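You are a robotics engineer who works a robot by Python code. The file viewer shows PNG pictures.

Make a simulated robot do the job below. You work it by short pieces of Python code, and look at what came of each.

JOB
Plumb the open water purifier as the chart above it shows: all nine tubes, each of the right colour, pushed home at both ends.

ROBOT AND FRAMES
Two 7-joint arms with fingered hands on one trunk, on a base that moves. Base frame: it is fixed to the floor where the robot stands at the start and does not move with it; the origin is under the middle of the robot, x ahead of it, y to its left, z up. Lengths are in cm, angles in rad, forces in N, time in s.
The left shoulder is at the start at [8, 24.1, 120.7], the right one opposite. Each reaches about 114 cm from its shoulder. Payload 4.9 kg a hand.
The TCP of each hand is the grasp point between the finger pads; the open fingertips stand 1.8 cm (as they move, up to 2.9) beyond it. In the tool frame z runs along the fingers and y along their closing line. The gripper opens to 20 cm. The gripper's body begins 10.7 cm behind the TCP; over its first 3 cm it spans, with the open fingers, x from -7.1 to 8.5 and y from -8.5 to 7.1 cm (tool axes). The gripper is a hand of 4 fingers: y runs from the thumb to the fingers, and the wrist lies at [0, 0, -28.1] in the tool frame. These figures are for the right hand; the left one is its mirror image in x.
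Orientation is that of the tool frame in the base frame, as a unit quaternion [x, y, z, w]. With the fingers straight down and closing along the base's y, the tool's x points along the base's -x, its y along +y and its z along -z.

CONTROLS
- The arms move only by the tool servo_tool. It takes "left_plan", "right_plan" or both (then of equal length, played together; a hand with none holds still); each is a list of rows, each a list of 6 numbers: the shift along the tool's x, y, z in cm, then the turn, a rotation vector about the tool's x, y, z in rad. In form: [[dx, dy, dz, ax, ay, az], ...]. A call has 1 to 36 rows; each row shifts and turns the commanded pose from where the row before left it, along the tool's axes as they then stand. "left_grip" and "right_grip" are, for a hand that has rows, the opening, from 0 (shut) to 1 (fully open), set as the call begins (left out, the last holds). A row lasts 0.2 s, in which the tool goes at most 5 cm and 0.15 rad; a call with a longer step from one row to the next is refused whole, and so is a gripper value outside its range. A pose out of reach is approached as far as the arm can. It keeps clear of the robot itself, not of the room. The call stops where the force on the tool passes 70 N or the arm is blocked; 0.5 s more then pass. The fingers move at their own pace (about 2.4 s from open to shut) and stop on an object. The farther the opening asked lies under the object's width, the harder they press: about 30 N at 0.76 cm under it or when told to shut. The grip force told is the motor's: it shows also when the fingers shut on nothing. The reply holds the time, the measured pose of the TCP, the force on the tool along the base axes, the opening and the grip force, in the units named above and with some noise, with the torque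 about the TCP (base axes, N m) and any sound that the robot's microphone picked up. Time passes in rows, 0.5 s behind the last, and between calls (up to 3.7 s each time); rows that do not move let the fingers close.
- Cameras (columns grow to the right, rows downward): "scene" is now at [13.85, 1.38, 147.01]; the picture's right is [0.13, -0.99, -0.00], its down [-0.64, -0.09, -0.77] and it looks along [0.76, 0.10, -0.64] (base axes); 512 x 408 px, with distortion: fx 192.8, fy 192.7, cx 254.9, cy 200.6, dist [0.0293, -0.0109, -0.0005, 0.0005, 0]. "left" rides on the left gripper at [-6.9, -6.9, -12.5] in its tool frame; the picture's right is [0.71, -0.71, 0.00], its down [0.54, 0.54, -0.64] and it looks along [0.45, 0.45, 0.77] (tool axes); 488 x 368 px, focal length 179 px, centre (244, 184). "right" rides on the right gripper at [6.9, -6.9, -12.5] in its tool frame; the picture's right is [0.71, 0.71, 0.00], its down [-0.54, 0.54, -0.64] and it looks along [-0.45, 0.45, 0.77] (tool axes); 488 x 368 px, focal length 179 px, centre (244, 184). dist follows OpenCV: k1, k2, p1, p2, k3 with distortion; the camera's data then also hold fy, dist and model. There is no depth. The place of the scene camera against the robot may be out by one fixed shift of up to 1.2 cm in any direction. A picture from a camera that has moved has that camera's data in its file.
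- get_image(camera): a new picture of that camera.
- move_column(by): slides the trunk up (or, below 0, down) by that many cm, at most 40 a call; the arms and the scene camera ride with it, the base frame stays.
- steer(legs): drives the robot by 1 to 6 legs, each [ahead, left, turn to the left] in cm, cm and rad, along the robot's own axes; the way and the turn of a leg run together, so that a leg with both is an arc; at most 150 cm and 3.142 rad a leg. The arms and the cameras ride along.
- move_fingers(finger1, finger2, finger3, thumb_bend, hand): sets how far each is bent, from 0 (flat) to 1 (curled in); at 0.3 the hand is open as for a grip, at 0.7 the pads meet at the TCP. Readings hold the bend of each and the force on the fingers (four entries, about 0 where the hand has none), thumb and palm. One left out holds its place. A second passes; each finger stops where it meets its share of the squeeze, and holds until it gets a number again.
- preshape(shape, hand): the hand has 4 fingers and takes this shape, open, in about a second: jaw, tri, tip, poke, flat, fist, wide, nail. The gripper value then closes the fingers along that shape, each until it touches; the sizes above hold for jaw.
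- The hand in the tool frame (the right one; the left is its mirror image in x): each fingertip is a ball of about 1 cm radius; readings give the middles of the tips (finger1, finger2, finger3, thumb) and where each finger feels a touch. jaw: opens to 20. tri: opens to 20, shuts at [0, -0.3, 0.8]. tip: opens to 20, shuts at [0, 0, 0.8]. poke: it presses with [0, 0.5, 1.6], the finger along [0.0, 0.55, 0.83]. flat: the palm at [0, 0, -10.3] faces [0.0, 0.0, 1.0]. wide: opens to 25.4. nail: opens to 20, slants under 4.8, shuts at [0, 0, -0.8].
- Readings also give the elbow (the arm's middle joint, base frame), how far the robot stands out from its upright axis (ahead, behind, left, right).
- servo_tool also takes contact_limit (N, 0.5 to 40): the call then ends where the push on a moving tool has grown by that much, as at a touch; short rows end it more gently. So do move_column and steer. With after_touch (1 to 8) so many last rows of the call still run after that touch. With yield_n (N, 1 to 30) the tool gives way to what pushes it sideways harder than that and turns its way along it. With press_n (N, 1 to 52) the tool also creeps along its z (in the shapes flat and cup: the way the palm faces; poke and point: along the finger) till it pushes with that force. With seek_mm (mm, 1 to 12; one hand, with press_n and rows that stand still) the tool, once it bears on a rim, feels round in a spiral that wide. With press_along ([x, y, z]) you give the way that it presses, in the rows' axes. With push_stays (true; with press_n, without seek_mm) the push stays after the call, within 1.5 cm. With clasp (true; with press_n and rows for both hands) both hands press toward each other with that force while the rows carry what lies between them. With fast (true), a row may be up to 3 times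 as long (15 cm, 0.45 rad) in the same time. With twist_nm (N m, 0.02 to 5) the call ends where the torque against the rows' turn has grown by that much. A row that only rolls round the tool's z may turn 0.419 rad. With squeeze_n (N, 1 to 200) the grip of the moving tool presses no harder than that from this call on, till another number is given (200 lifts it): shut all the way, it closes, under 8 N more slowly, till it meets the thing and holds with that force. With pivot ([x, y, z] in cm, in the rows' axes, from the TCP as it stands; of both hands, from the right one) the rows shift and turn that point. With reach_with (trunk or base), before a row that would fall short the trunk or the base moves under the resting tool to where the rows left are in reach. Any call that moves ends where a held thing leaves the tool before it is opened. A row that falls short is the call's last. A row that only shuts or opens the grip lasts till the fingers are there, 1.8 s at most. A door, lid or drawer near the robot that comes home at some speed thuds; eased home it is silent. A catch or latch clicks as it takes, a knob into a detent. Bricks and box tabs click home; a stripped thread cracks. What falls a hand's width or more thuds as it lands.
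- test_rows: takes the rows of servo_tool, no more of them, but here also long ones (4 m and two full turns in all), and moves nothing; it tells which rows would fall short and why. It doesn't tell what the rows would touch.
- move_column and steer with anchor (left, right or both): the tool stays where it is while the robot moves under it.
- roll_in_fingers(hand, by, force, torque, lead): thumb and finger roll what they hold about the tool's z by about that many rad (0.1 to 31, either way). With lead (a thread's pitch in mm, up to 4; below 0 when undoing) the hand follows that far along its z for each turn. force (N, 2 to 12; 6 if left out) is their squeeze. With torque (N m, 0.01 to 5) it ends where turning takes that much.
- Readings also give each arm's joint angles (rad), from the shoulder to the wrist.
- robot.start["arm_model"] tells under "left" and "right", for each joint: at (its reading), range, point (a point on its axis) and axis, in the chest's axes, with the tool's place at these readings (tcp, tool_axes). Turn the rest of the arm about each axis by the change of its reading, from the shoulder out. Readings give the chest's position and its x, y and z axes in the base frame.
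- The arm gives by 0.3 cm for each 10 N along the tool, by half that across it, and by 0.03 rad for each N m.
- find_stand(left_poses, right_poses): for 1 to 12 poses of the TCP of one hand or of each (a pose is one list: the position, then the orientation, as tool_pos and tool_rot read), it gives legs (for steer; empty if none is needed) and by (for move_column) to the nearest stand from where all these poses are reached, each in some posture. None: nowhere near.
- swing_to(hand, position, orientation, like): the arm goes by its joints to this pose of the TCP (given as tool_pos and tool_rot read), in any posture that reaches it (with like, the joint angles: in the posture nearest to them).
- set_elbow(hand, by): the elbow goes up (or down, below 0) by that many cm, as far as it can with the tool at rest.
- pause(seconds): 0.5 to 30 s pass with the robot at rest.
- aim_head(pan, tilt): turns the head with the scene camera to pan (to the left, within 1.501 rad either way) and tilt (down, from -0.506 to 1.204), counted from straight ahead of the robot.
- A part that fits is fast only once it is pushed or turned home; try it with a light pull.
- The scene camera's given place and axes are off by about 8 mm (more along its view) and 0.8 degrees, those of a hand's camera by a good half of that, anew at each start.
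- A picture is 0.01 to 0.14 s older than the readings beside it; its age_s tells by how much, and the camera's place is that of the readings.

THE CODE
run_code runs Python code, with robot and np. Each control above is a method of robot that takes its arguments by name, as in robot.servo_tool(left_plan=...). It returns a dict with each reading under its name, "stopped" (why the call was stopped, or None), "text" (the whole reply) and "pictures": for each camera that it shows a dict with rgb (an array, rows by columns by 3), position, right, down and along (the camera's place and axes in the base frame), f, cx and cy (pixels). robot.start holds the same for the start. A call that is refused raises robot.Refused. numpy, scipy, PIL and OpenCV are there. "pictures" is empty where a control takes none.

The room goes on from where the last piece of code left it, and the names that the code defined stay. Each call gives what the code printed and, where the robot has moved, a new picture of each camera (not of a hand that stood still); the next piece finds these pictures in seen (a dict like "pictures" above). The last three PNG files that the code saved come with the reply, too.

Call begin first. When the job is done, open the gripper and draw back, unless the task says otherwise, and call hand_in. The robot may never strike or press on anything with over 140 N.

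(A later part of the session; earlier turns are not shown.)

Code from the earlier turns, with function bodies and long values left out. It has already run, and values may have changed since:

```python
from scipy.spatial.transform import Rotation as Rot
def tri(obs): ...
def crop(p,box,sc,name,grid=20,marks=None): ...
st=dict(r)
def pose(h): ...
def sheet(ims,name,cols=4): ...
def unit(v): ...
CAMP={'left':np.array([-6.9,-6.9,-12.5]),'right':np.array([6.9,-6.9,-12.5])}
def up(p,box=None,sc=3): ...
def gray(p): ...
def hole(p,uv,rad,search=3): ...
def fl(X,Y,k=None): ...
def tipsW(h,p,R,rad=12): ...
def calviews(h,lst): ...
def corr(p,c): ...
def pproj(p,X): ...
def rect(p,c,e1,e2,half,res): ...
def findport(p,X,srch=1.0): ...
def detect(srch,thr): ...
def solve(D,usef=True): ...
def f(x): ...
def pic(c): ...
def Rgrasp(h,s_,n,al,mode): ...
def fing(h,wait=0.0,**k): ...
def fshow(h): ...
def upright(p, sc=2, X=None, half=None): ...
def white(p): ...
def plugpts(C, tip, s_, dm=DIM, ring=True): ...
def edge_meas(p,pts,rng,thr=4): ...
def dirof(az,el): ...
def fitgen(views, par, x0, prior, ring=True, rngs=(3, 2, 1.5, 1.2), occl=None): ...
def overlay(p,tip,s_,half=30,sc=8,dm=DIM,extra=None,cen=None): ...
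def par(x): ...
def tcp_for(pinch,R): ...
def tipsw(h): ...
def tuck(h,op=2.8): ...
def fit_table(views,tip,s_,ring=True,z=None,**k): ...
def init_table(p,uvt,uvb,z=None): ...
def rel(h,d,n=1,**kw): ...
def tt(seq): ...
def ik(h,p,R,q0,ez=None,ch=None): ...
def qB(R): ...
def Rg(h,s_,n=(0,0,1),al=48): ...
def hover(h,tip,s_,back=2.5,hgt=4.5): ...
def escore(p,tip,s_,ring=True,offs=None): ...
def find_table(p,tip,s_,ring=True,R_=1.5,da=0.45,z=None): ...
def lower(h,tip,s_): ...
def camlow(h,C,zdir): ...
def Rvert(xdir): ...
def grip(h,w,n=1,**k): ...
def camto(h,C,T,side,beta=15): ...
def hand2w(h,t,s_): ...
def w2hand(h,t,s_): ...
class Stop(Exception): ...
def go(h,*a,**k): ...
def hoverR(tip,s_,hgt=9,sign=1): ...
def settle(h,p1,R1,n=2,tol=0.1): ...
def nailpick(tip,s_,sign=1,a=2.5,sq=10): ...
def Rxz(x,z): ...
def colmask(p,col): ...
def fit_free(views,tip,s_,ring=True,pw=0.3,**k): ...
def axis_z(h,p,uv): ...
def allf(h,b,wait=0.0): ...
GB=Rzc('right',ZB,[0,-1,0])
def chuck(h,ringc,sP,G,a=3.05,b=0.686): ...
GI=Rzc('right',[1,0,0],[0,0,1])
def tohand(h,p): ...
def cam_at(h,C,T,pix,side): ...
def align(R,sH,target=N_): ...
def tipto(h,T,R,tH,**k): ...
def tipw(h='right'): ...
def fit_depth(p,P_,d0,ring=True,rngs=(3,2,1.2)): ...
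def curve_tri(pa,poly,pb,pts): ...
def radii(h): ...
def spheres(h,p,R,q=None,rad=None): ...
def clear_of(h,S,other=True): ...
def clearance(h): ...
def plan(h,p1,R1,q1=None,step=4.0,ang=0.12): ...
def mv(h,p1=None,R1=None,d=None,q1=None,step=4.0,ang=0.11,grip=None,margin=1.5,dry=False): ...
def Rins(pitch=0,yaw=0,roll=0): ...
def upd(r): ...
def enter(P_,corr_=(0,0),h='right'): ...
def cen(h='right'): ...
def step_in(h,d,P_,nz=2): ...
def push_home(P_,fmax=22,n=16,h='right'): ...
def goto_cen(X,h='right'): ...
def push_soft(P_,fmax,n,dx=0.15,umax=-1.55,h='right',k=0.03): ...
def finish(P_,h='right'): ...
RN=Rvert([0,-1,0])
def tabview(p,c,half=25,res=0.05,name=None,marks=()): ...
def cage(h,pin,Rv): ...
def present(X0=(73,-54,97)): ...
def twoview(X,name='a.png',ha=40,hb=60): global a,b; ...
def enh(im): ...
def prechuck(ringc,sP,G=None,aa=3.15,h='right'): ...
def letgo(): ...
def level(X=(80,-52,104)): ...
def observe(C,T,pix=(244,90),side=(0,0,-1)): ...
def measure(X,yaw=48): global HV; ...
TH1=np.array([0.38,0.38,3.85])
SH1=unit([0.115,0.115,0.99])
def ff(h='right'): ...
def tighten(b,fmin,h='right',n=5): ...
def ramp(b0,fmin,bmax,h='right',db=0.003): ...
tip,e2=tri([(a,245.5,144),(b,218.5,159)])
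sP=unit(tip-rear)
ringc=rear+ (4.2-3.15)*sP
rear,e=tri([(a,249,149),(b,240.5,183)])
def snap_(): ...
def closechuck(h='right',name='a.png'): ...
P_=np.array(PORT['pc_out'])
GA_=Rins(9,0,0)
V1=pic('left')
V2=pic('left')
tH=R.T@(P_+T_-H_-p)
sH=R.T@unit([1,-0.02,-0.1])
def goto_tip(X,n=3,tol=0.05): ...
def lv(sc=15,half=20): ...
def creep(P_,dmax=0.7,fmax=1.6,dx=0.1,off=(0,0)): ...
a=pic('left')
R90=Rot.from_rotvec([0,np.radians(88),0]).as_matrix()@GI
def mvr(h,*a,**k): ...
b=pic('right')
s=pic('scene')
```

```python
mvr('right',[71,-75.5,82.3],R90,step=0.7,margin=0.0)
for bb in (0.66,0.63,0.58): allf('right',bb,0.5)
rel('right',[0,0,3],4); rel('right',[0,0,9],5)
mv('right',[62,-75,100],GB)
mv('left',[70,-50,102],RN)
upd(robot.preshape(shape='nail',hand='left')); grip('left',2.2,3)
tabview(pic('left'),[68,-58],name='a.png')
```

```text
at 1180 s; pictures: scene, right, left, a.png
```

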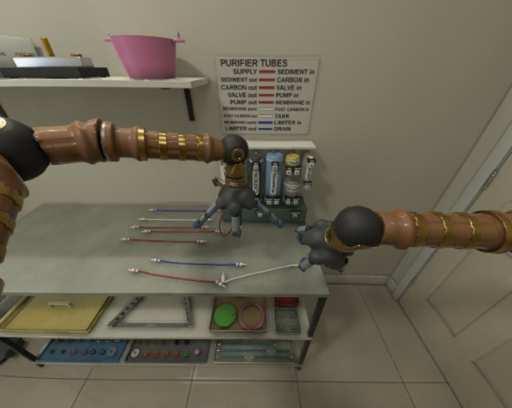

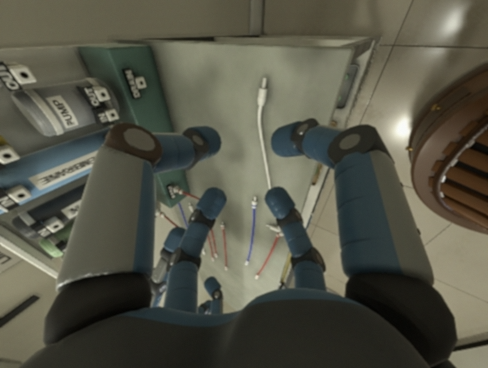

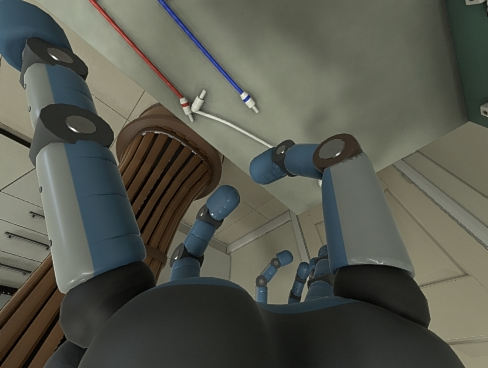

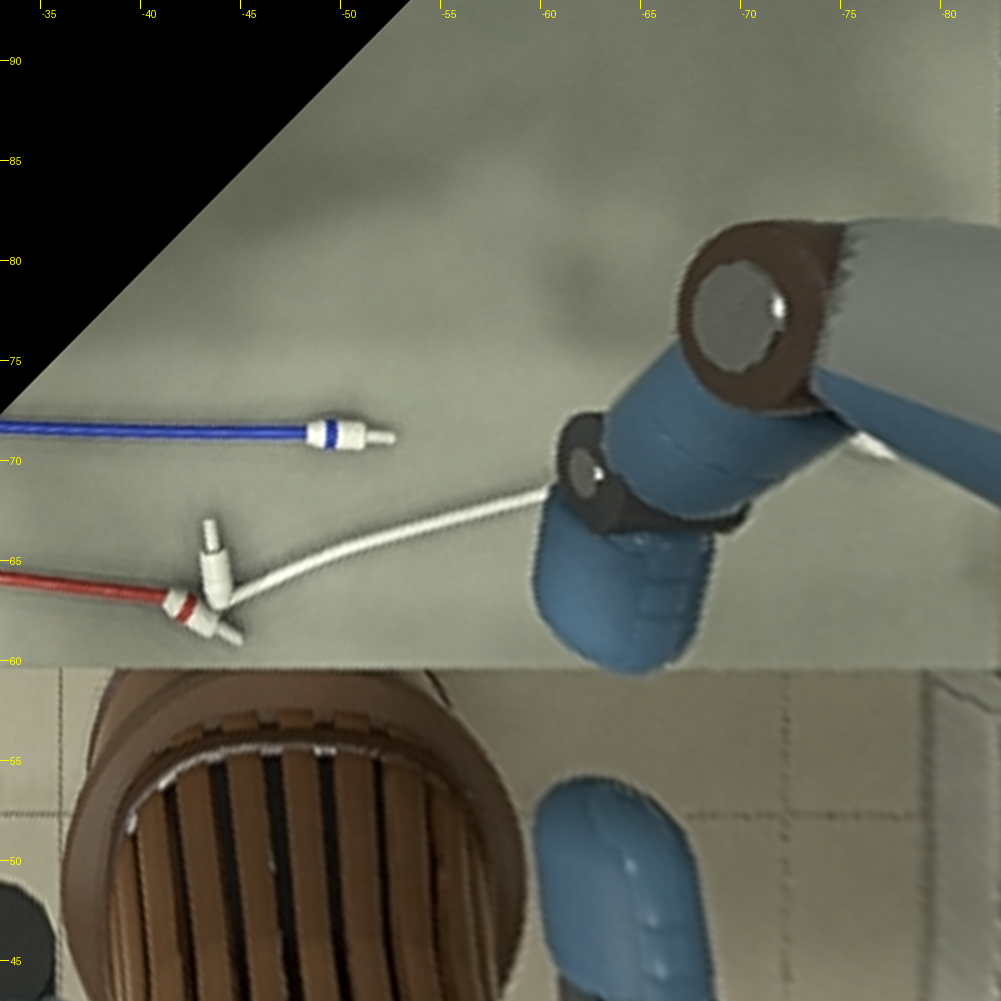

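```python
Rv=Rot.from_rotvec([0,0,np.radians(18)]).as_matrix()@RN
mv('right',[55,-80,102],GB)
cage('left',[65.9,-51],Rv)
crop(pic('left'),(120,60,370,260),3,'a.png',grid=40)
```

```text
Traceback (most recent call last):
  File "code137", line 3, in <module>
    mv('right',[55,-80,102],GB)
    ~~^^^^^^^^^^^^^^^^^^^^^^^^^
  File "code86", line 44, in mv
    path,q=plan(h,p1,R1,q1,step,ang); c0=clear_of(h,spheres(h,p0,R0)); worst={}
           ~~~~^^^^^^^^^^^^^^^^^^^^^
  File "code86", line 32, in plan
    if not cands: raise Stop('no IK in this posture')
                  ^^^^^^^^^^^^^^^^^^^^^^^^^^^^^^^^^^^
Stop: no IK in this posture
at 1180 s; pictures: none, as the robot has not moved
```

```python
mv('right',[66,-84,102],GB,grip=6)
cage('left',[65.9,-51],Rv)
crop(pic('left'),(120,60,370,260),3,'a.png',grid=40)
```

```text
[ 65.91 -51.07  80.02]
[0.0, 0.72, 0.0, 0.6] [[-14.36, 0.02, -1.11], [0.01, 2.06, -0.73], [14.61, -0.05, -1.34], [0.05, -2.12, -0.7]] [0.1, 2.4, 0.0, 0.0, 2.3, 0.0] 2.28 {'left_touch': [None, [-0.04, 1.98, 0.16], None, [-0.04, -2.18, 0.06]]}
[ 65.98 -51.05  80.26]
[0.11, 0.75, 0.0, 0.65] [[-13.65, -0.01, -0.65], [0.01, 0.93, -0.77], [14.13, 0.04, -0.88], [-0.02, -0.81, -0.71]] [2.2, 0.0, 0.1, 0.0, 0.1, 0.1] 0.02 {'left_touch': [[-13.74, -0.08, 0.28], None, None, None]}
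[0.26, 0.75, 0.26, 0.65] [[-11.6, -0.03, 0.63], [0.01, 0.93, -0.77], [11.59, -0.01, 0.58], [-0.02, -0.81, -0.71]] [0.0, 0.0, 0.0, 0.0, 0.1, 0.0] 0.02 {}
at 1192 s; pictures: scene, right, left, a.png
```

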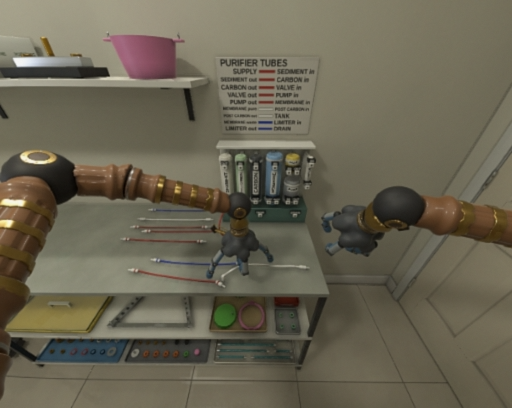

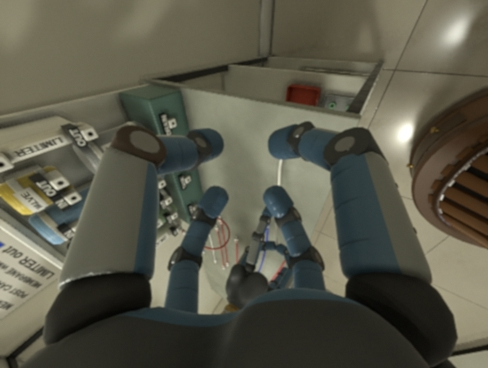

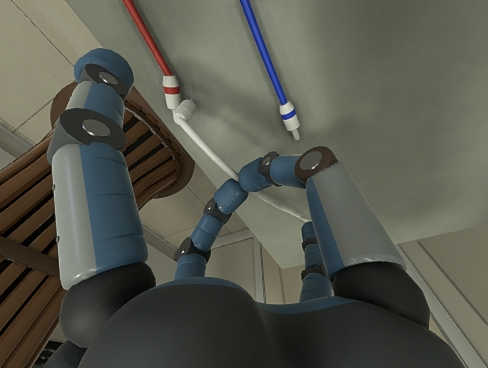

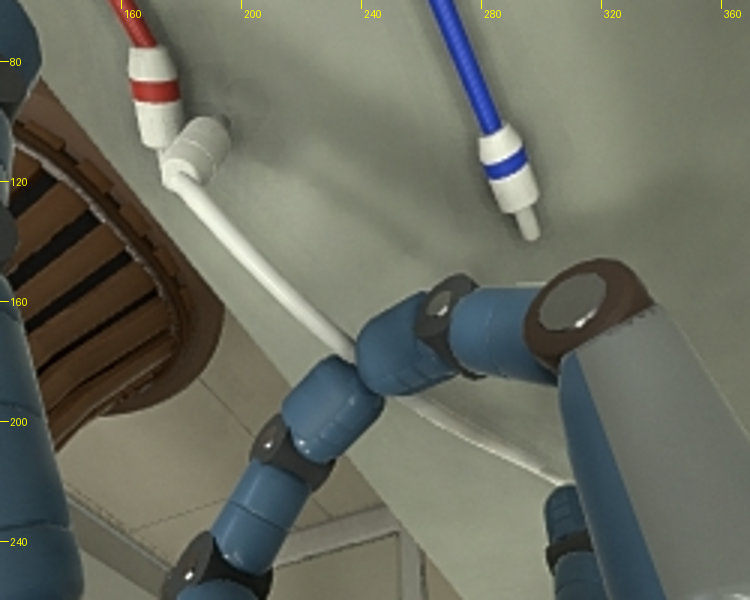

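```python
mvr('left',[68,-50,98],Rv,step=2)
present()
twoview([72.8,-50,95.5])
crop(a,(0,0,488,368),2,'b.png',grid=40)
```

```text
at 1205 s; pictures: scene, right, left, a.png, b.png
```

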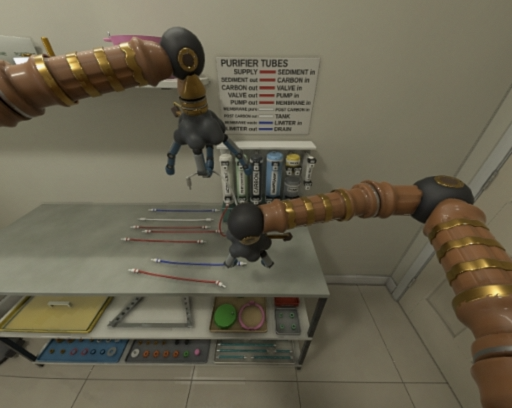

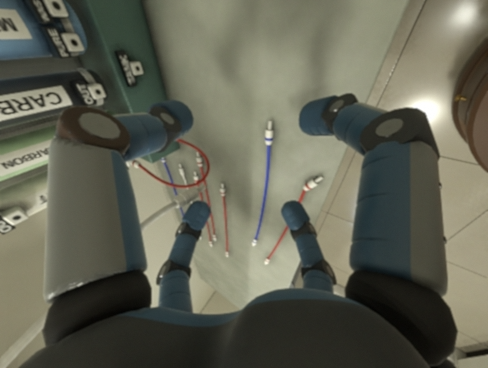

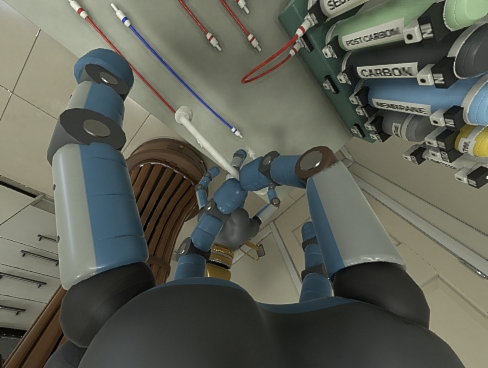

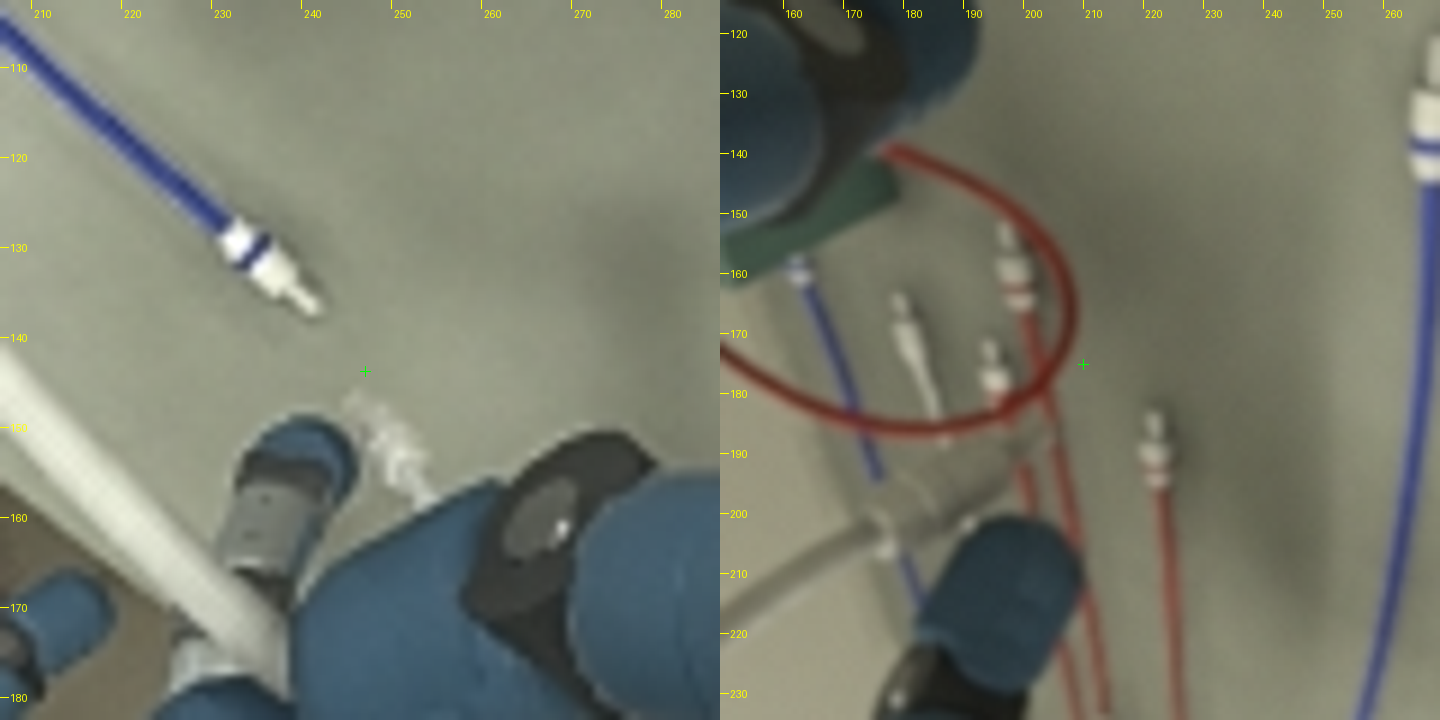

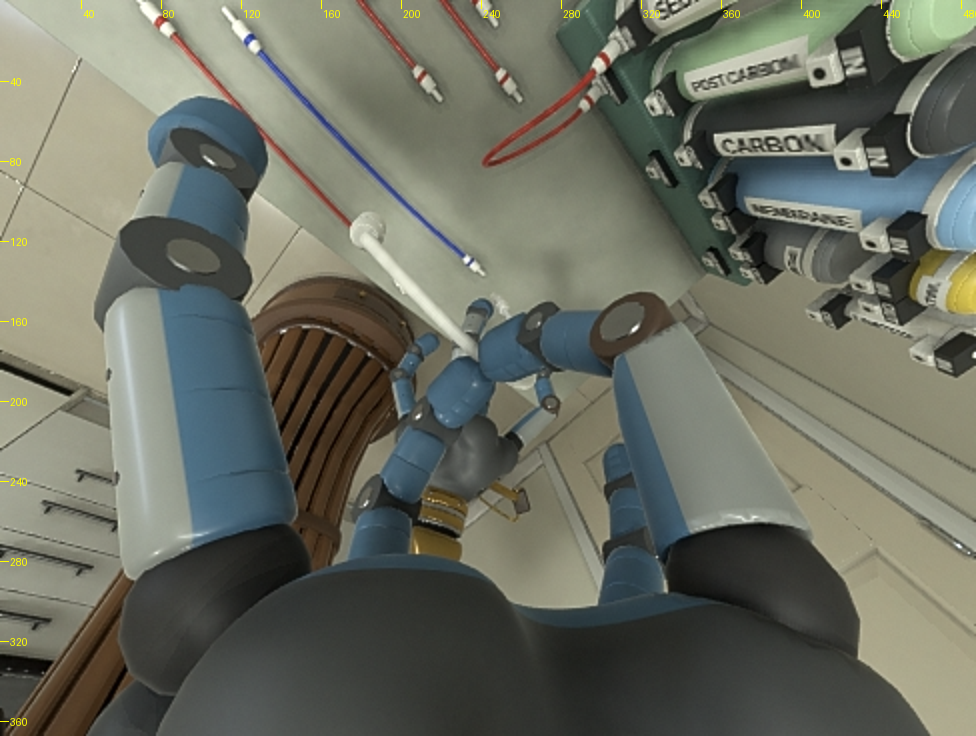

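```python
def locate(ra,rb,ta,tb):
    global rear,tip,sP,ringc
    rear,e1=tri([(a,*ra),(b,*rb)]); tip,e2=tri([(a,*ta),(b,*tb)]); print(rear,e1,tip,e2,np.linalg.norm(rear-tip))
    sP=unit(tip-rear); ringc=rear+1.05*sP; print(sP,ringc)
    sheet([overlay(p,ringc+3.15*sP,sP,half=22,sc=14,cen=ringc) for p in (a,b)],'b.png',2)
locate((252,155),(177,203),(246,147),(204,187.5))
def approach(ringc,sP,G=None,aa=3.05,h='right'):
    G=GB if G is None else G
    tgt=ringc+(3.15-aa)*sP-G@np.array([0,0,0.85]); p,_=pose(h); d=tgt-p
    ex=np.cross(G[:,2],G@unit([CAMP[h][0],CAMP[h][1],0])); exh=unit([ex[0],ex[1],0])
    def g(*a,**k):
        for i in range(3):
            try: return go(*a,**k)
            except Stop as e:
                if 'held thing' not in str(e): raise
    g(h,tgt-exh*(d@exh)*0.6,G,step=1.5); g(h,tgt,G,step=1.0,grip=0.3); 
    upd(robot.servo_tool(**{h+'_plan':[[0]*6]*3,h+'_grip':4.5/20},squeeze_n=60)); goto_cen(ringc+(3.15-aa)*sP); upd(robot.pause(seconds=1.0))
    twoview(cen(),ha=25,hb=30); print(cen())
approach(ringc,sP)
```

```text
[ 72.26 -50.38 101.29] [array([-0.2,  0. ]), array([-0.3, -0.2])] [ 72.23 -49.61  97.37] [array([-0.1,  0. ]), array([-0.2, -0.2])] 3.9921649995281636
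[-0.01  0.19 -0.98] [ 72.25 -50.18 100.26]
[ 72.32 -50.24 100.07]
at 1212 s; pictures: scene, right, b.png, a.png
```

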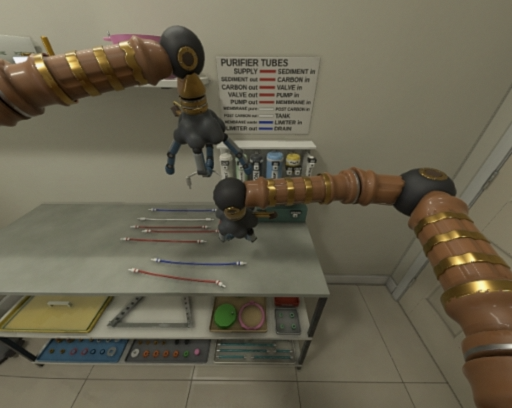

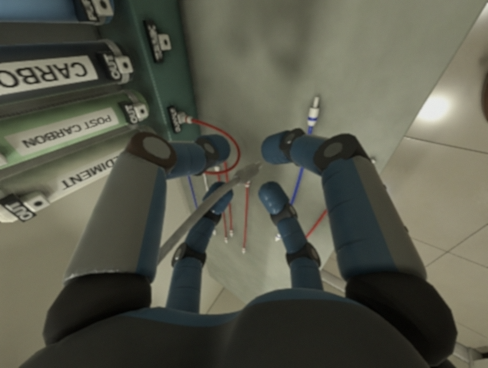

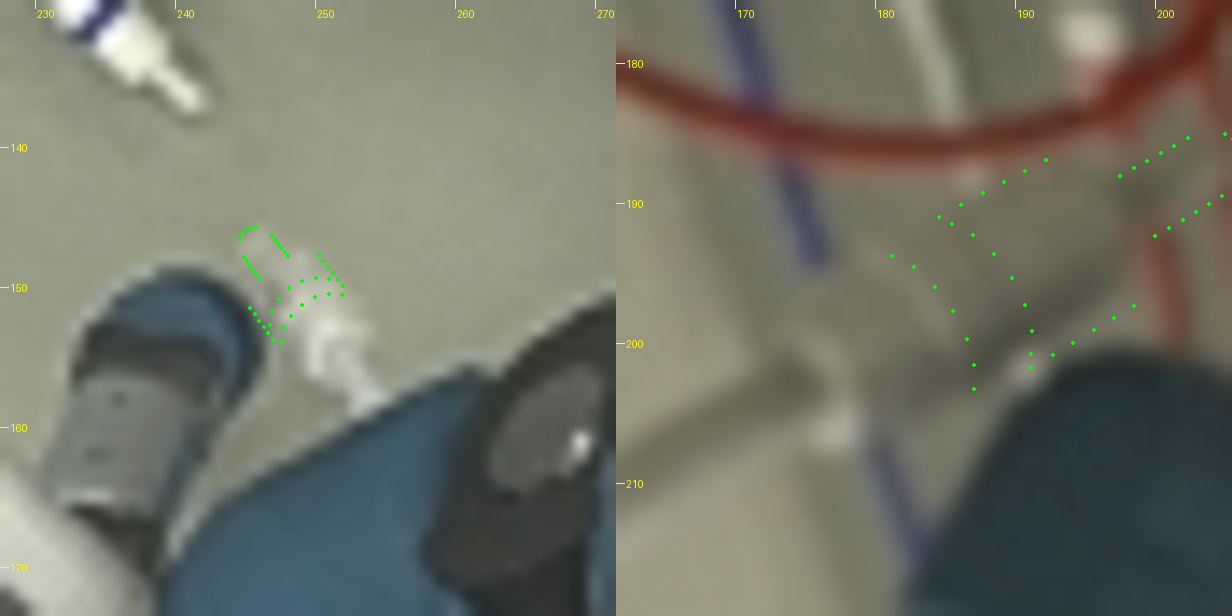

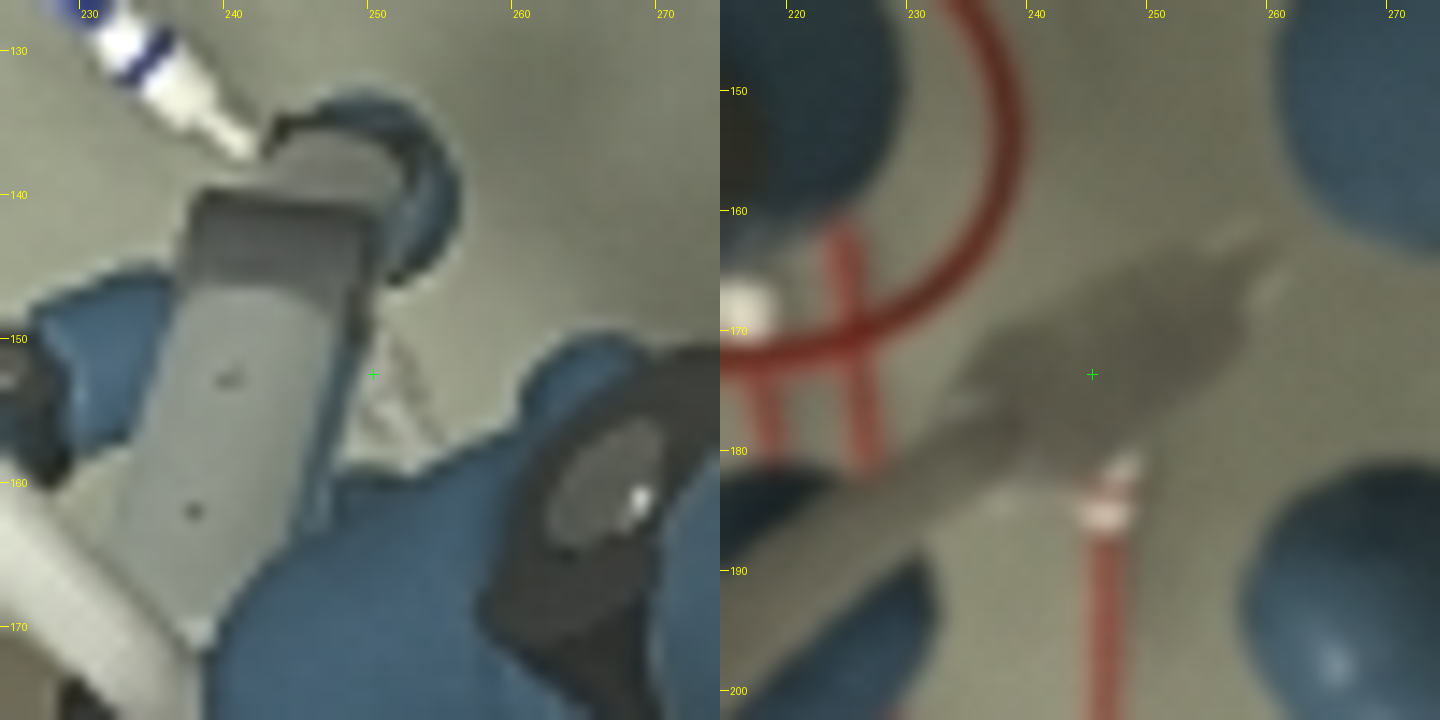

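```python
rear,e=tri([(a,251.7,155.3),(b,237,179.5)]); print(rear,e)
X=rear+1.1*sP
Gm=Rot.from_rotvec(np.cross([0,0,-1],sP)*0.8).as_matrix()@GB
go('right',X-Gm@np.array([0,0,0.85]),Gm,step=1); goto_cen(X); upd(robot.pause(seconds=0.7)); print(cen(),X)
closechuck()
```

```text
[ 72.28 -50.4  101.38] [array([ 0.4, -0.1]), array([0.8, 0.6])]
[ 72.26 -50.13 100.28] [ 72.27 -50.19 100.3 ]
0.66 [0. 0. 0. 0.] [2.05 1.99 1.98 1.99]
0.673 [0.1 0.1 0.2 0.1] [1.72 1.89 1.76 1.72]
0.677 [0.1 0.2 0.2 0.1] [1.72 1.89 1.76 1.72]
0.68 [3.9 3.7 5.5 4.6] [1.5  1.39 1.51 1.52]
[3.8 3.6 5.6 4.6] [[0.8, -0.08, 1.1], [0.06, 0.71, 0.95], [-0.69, 0.09, 0.86], [0.01, -0.8, 0.83]]
at 1220 s; pictures: scene, right, a.png
```

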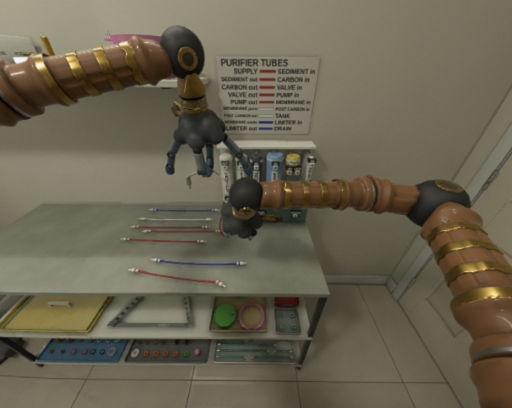

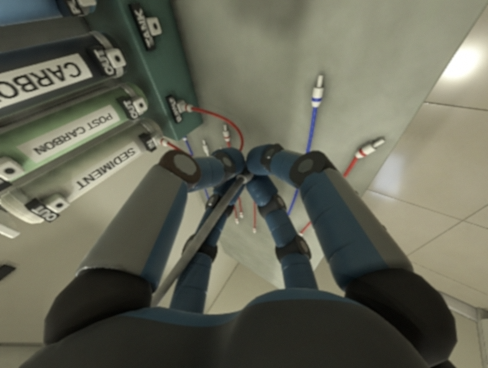

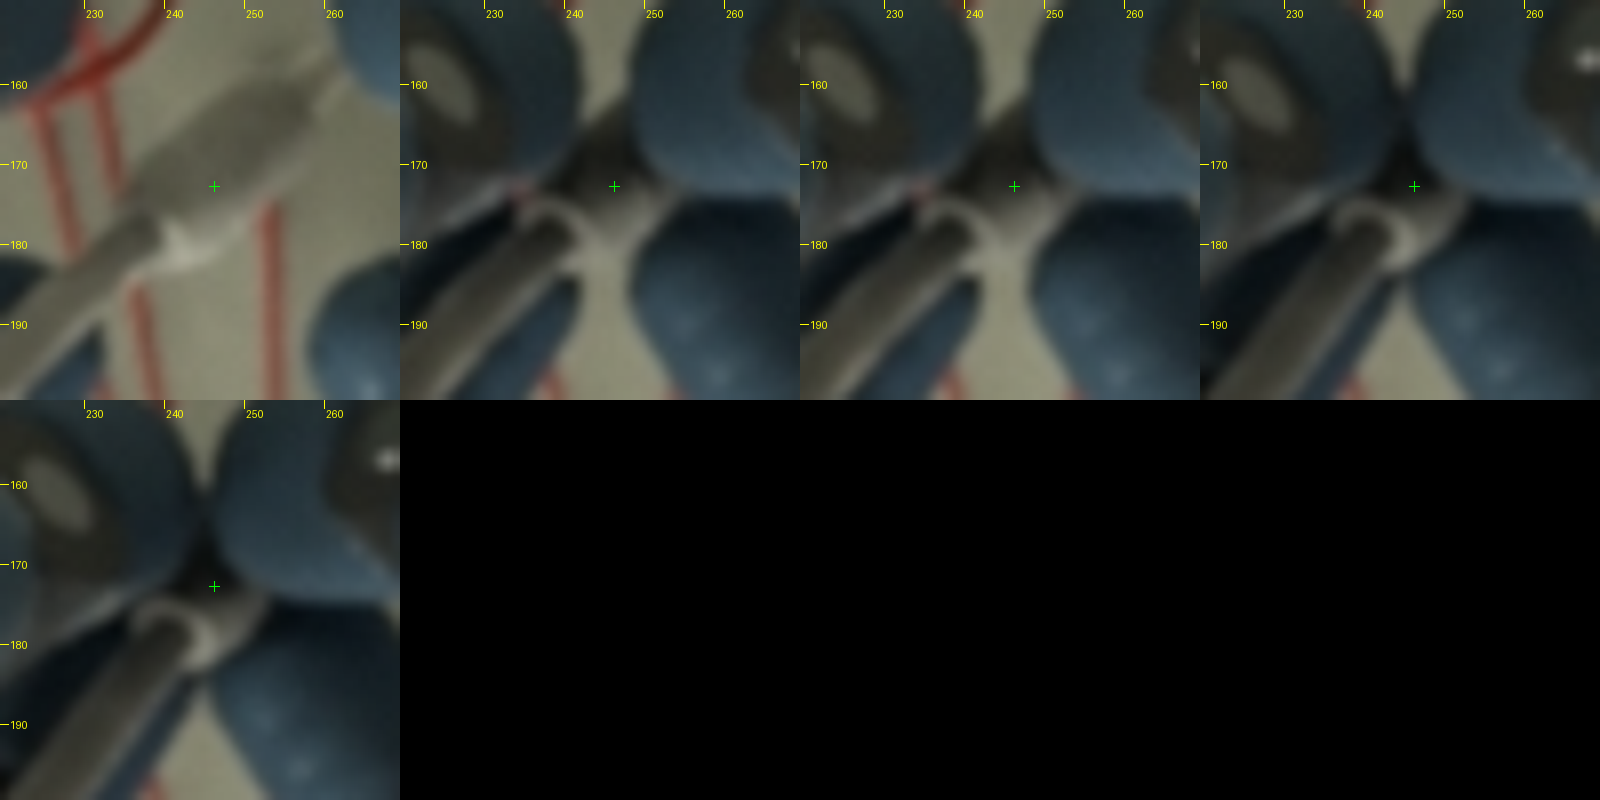

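```python
ims=[]
for bb in (0.684,0.688):
    allf('right',bb,1.0); print(bb,ff(),radii('right'),st.get('right_touch')); ims.append(snap_())
    upd(robot.pause(seconds=1.5)); print(bb,ff(),radii('right'),st.get('right_touch')); ims.append(snap_())
    if ff().mean()>6.5 or ff().min()<2: break
sheet(ims,'a.png',4)
```

```text
0.684 [1.3 1.8 1.4 1.8] [1.46 1.5  1.54 1.56] [[0.67, 0.0, 0.96], [-0.1, 0.72, 1.04], [-0.64, 0.05, 0.82], [-0.06, -0.57, 0.81]]
0.684 [1.2 1.8 1.4 1.7] [1.46 1.5  1.54 1.37] [[0.69, 0.01, 1.07], [0.02, 0.7, 0.94], [-0.59, 0.13, 0.83], [0.07, -0.61, 0.87]]
at 1224 s; pictures: scene, a.png
```

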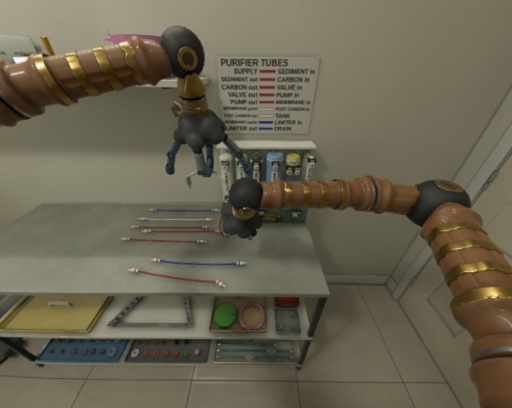

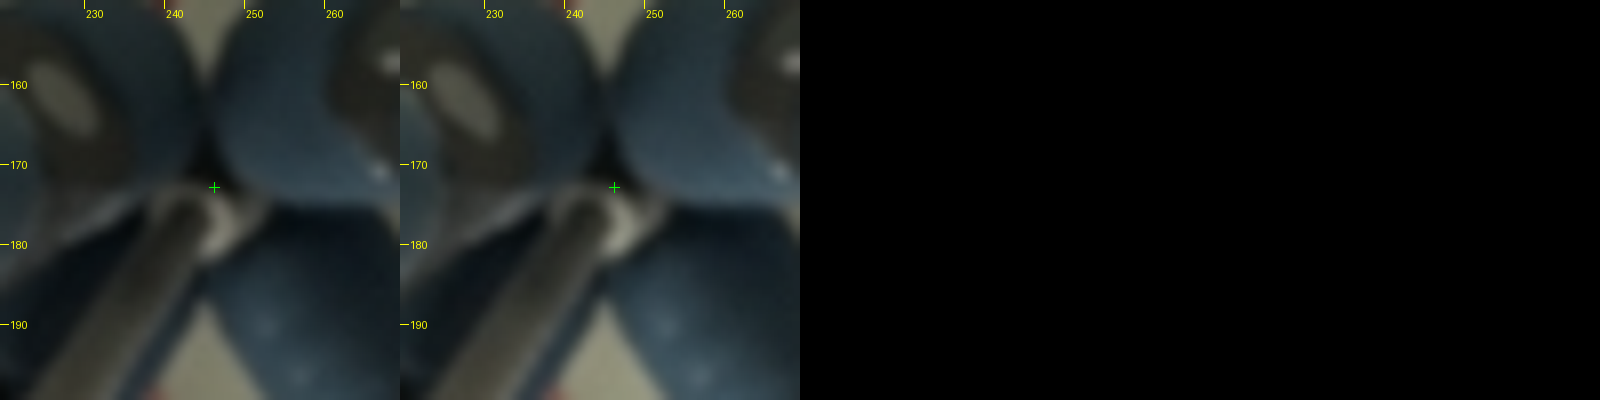

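```python
ims=[]
allf('right',0.655,0.8); ims.append(snap_()); print(ff(),radii('right'))
p,R=pose('right'); rel('right',R[:,2]*0.25,1); upd(robot.pause(seconds=0.7)); ims.append(snap_()); print(cen()-X)
sheet(ims,'a.png',4)
```

```text
[0. 0. 0. 0.] [2.18 2.15 2.14 2.27]
[ 0.04  0.14 -0.15]
at 1227 s; pictures: scene, right, a.png
```

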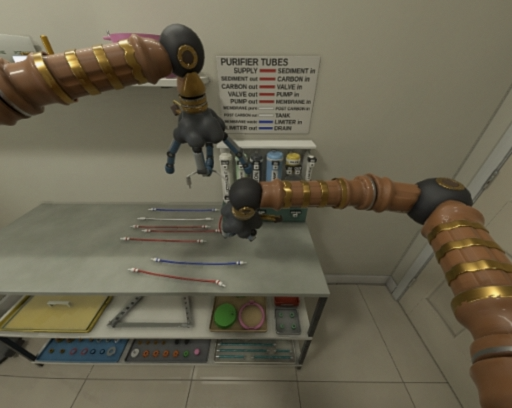

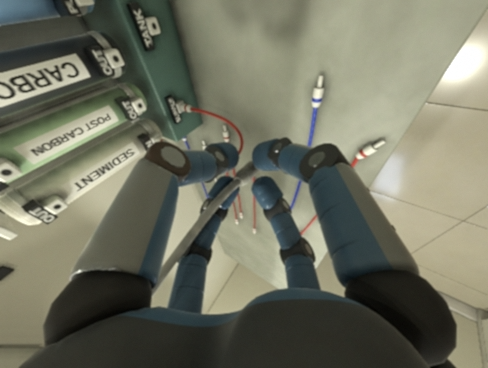

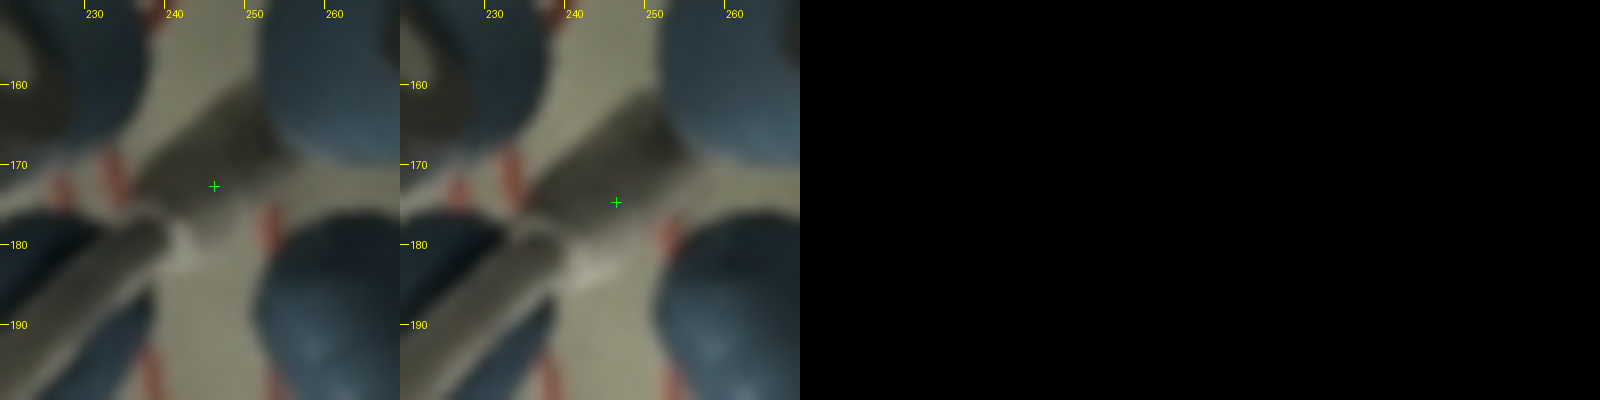

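```python
ims=[]
allf('right',0.67,0.3); ims.append(snap_())
allf('right',0.686,0.5); print(ff(),radii('right'),st.get('right_touch')); ims.append(snap_())
for i in range(2):
    upd(robot.pause(seconds=1.5)); print(ff(),radii('right'),st.get('right_touch')); ims.append(snap_())
sheet(ims,'a.png',4)
```

```text
Traceback (most recent call last):
  File "code144", line 3, in <module>
    allf('right',0.67,0.3); ims.append(snap_())
    ~~~~^^^^^^^^^^^^^^^^^^
  File "code63", line 2, in allf
    def allf(h,b,wait=0.0): return fing(h,wait,f1=b,f2=b,f3=b,t=b)
                                   ~~~~^^^^^^^^^^^^^^^^^^^^^^^^^^^
  File "code17", line 9, in fing
    if wait: r=upd(robot.pause(seconds=wait))
                   ~~~~~~~~~~~^^^^^^^^^^^^^^
Refused: 0.3 is not a number from 0.5 to 30
at 1228 s; pictures: scene, right
```

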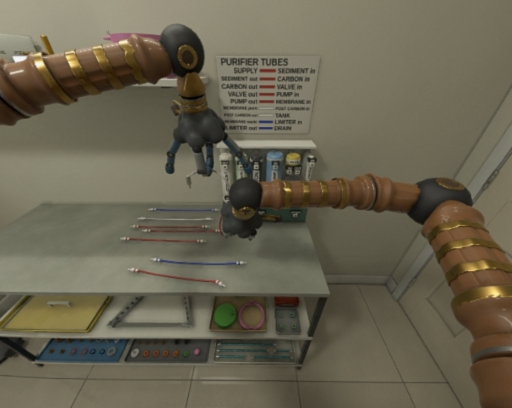

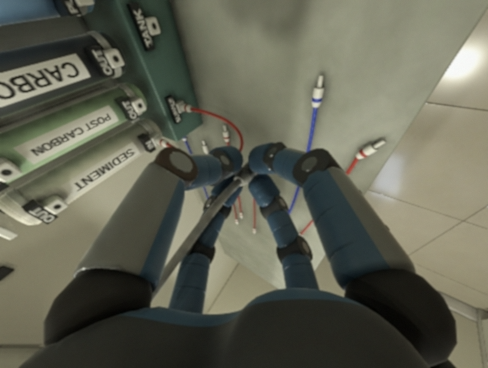

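```python
ims=[snap_()]
allf('right',0.686,0.5); print(ff(),radii('right'),st.get('right_touch')); ims.append(snap_())
for i in range(2):
    upd(robot.pause(seconds=1.5)); print(ff(),radii('right'),st.get('right_touch')); ims.append(snap_())
sheet(ims,'a.png',4)
```

```text
[3.3 4.5 3.1 2.9] [1.51 1.46 1.44 1.5 ] [[0.75, 0.01, 0.9], [0.06, 0.84, 0.85], [-0.67, 0.1, 0.57], [0.03, -0.66, 0.62]]
[3.3 4.5 3.1 3. ] [1.51 1.46 1.44 1.5 ] [[0.8, 0.06, 0.83], [0.15, 0.71, 0.92], [-0.61, -0.01, 0.57], [-0.01, -0.68, 0.68]]
[3.3 4.4 3.1 2.9] [1.51 1.46 1.44 1.5 ] [[0.82, 0.02, 0.85], [0.09, 0.76, 0.81], [-0.65, -0.01, 0.61], [-0.02, -0.71, 0.55]]
at 1232 s; pictures: scene, right, a.png
```

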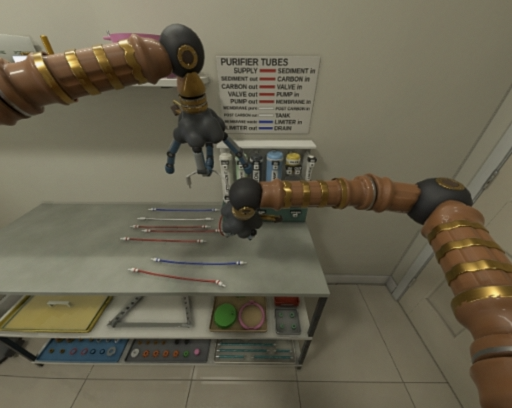

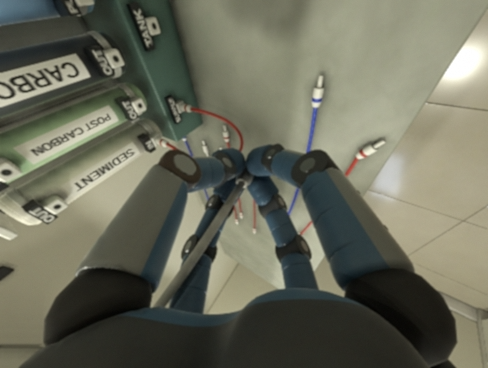

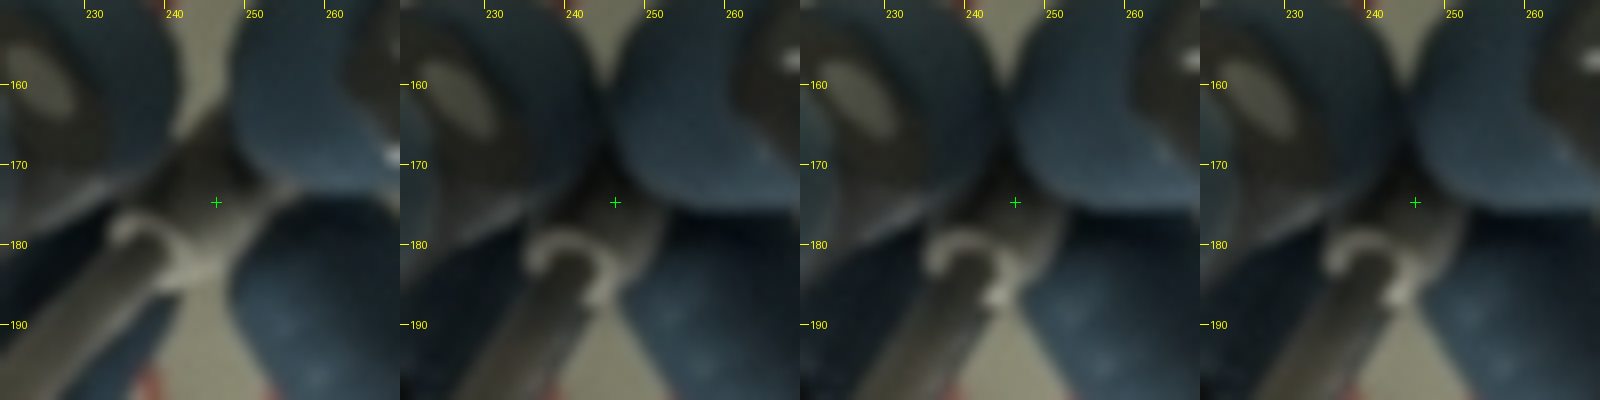

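```python
ims=[]
allf('right',0.655,0.8)
p,R=pose('right'); goto_cen(X+0.05*R[:,2]); upd(robot.pause(seconds=0.7)); ims.append(snap_()); print(cen()-X)
allf('right',0.67,0.5); ims.append(snap_())
allf('right',0.683,0.5); print(ff(),radii('right'),st.get('right_touch')); ims.append(snap_())
upd(robot.pause(seconds=2)); print(ff(),radii('right'),st.get('right_touch')); ims.append(snap_())
sheet(ims,'a.png',4)
```

```text
[0.09 0.04 0.01]
[3.9 3.3 4.6 3.3] [1.51 1.5  1.58 1.45] [[0.68, -0.08, 1.04], [0.02, 0.64, 0.92], [-0.81, 0.03, 0.59], [0.01, -0.7, 0.65]]
[3.9 3.2 4.6 3.1] [1.51 1.5  1.58 1.45] [[0.69, -0.08, 0.97], [0.06, 0.72, 0.84], [-0.79, -0.02, 0.53], [-0.02, -0.7, 0.63]]
at 1241 s; pictures: scene, a.png
```

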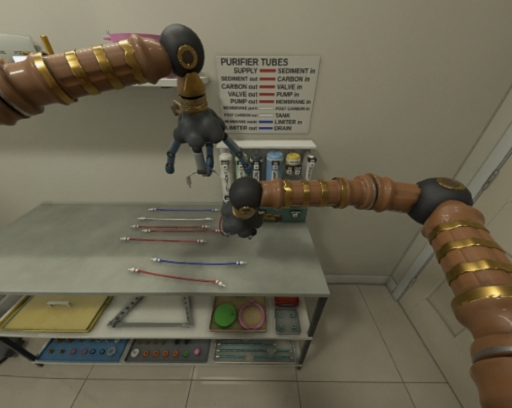

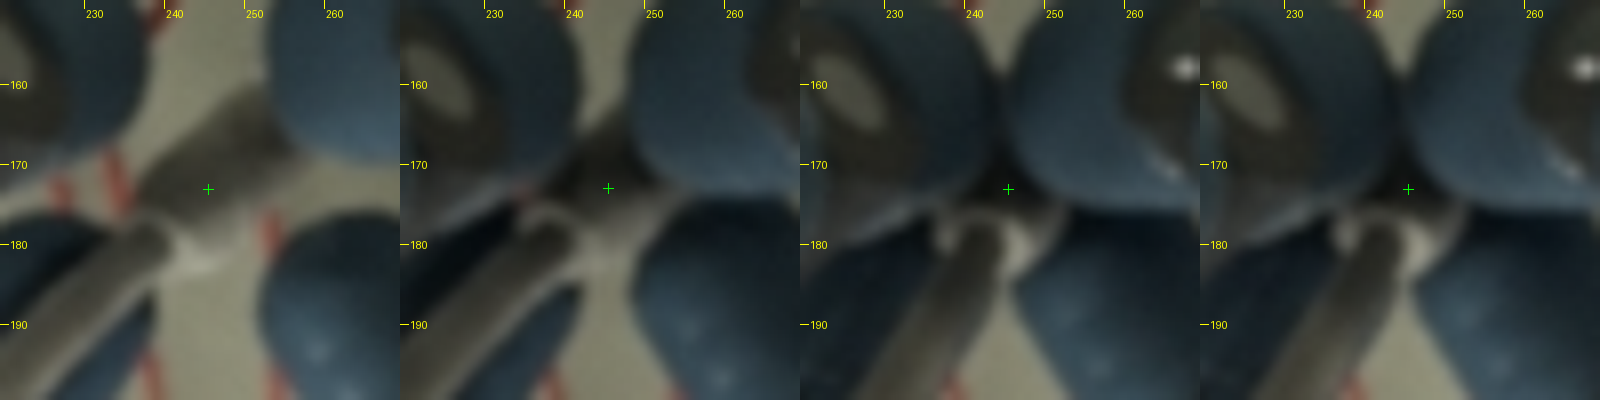

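```python
def letgo():
    mvr('right',[70,-56,104],GB,step=2); mvr('left',[76,-38,116],RN,step=2); grip('left',3.5,3); mvr('left',d=[-2,10,6],step=2)
    upd(robot.preshape(shape='jaw',hand='left')); grip('left',1.0,4); fshow('right')
def camgo(C,T,side,via=(-2,3,2)):
    pL,RL=cam_at('left',C,T,(244,90),side); p,R=pose('left')
    if np.linalg.norm(Rot.from_matrix(R.T@RL).as_rotvec())>0.9: mv('left',[min(pL[0],78),max(pL[1]+8,p[1]),max(pL[2],104)],RL)
    if via is not None: mv('left',pL+via,RL,step=2)
    mv('left',pL,RL,step=2); upd(robot.pause(seconds=0.5)); return pic('left')
def standoff(P_,d=1.6):
    mv('right',P_+[-7,0,1]-GA_@tH,GA_,step=2)
    mv('right',P_+[-d,0,0]-GA_@tH,GA_,step=1,margin=0.3); settle('right',P_+[-d,0,0]-GA_@tH,GA_)
    upd(robot.pause(seconds=0.5)); print(tipw()-P_, ff())
def two(P_,C1=(-10,26,8),C2=(-12,20,20),s1=(0,0,-1),s2=(0.5,0,-1)):
    global V1,V2
    V1=camgo(P_+C1,P_+[-1,0,0],s1); V2=camgo(P_+C2,P_+[-1,0,0],s2)
    sheet([overlay(p,*hand2w('right',tH,sH),extra=[P_],cen=P_+[-1.3,0,0],half=20,sc=18) for p in (V1,V2)],'a.png',2); fshow('right')
letgo(); level((80,-54,104))
tH=np.array(TH1,float); sH=unit(SH1); GA_=Rins(9,0,0)
mv('right',[78,-53,101],GA_,step=2)
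standoff(P_); two(P_)
```

```text
[0.68, 0.68, 0.68, 0.67] [[1.49, 0.0, 0.77], [0.06, 1.5, 0.79], [-1.53, -0.09, 0.71], [0.05, -1.45, 0.75]] [3.9, 3.3, 4.4, 0.0, 3.2, 0.0] 0.56 {'right_touch': [[0.68, -0.13, 1.0], [0.09, 0.69, 0.87], [-0.82, -0.02, 0.57], [0.09, -0.66, 0.55]]}
[0.68, 0.68, 0.68, 0.67] [[1.49, 0.0, 0.77], [0.06, 1.5, 0.79], [-1.48, -0.08, 0.71], [0.05, -1.45, 0.75]] [3.7, 3.2, 4.0, 0.0, 3.2, 0.0] 0.55 {'right_touch': [[0.68, -0.09, 0.97], [-0.05, 0.74, 1.0], [-0.77, -0.03, 0.65], [-0.04, -0.69, 0.66]]}
[-1.71 -0.06 -0.03] [3.6 3.1 4.  3.3]
[0.68, 0.68, 0.68, 0.67] [[1.49, 0.0, 0.77], [0.06, 1.5, 0.79], [-1.48, -0.08, 0.71], [0.05, -1.45, 0.75]] [3.6, 3.2, 4.0, 0.1, 3.2, 0.0] 0.55 {'right_touch': [[0.6, -0.03, 0.88], [0.0, 0.78, 0.89], [-0.64, 0.0, 0.65], [0.02, -0.73, 0.6]]}
at 1277 s; pictures: scene, right, left, a.png
```

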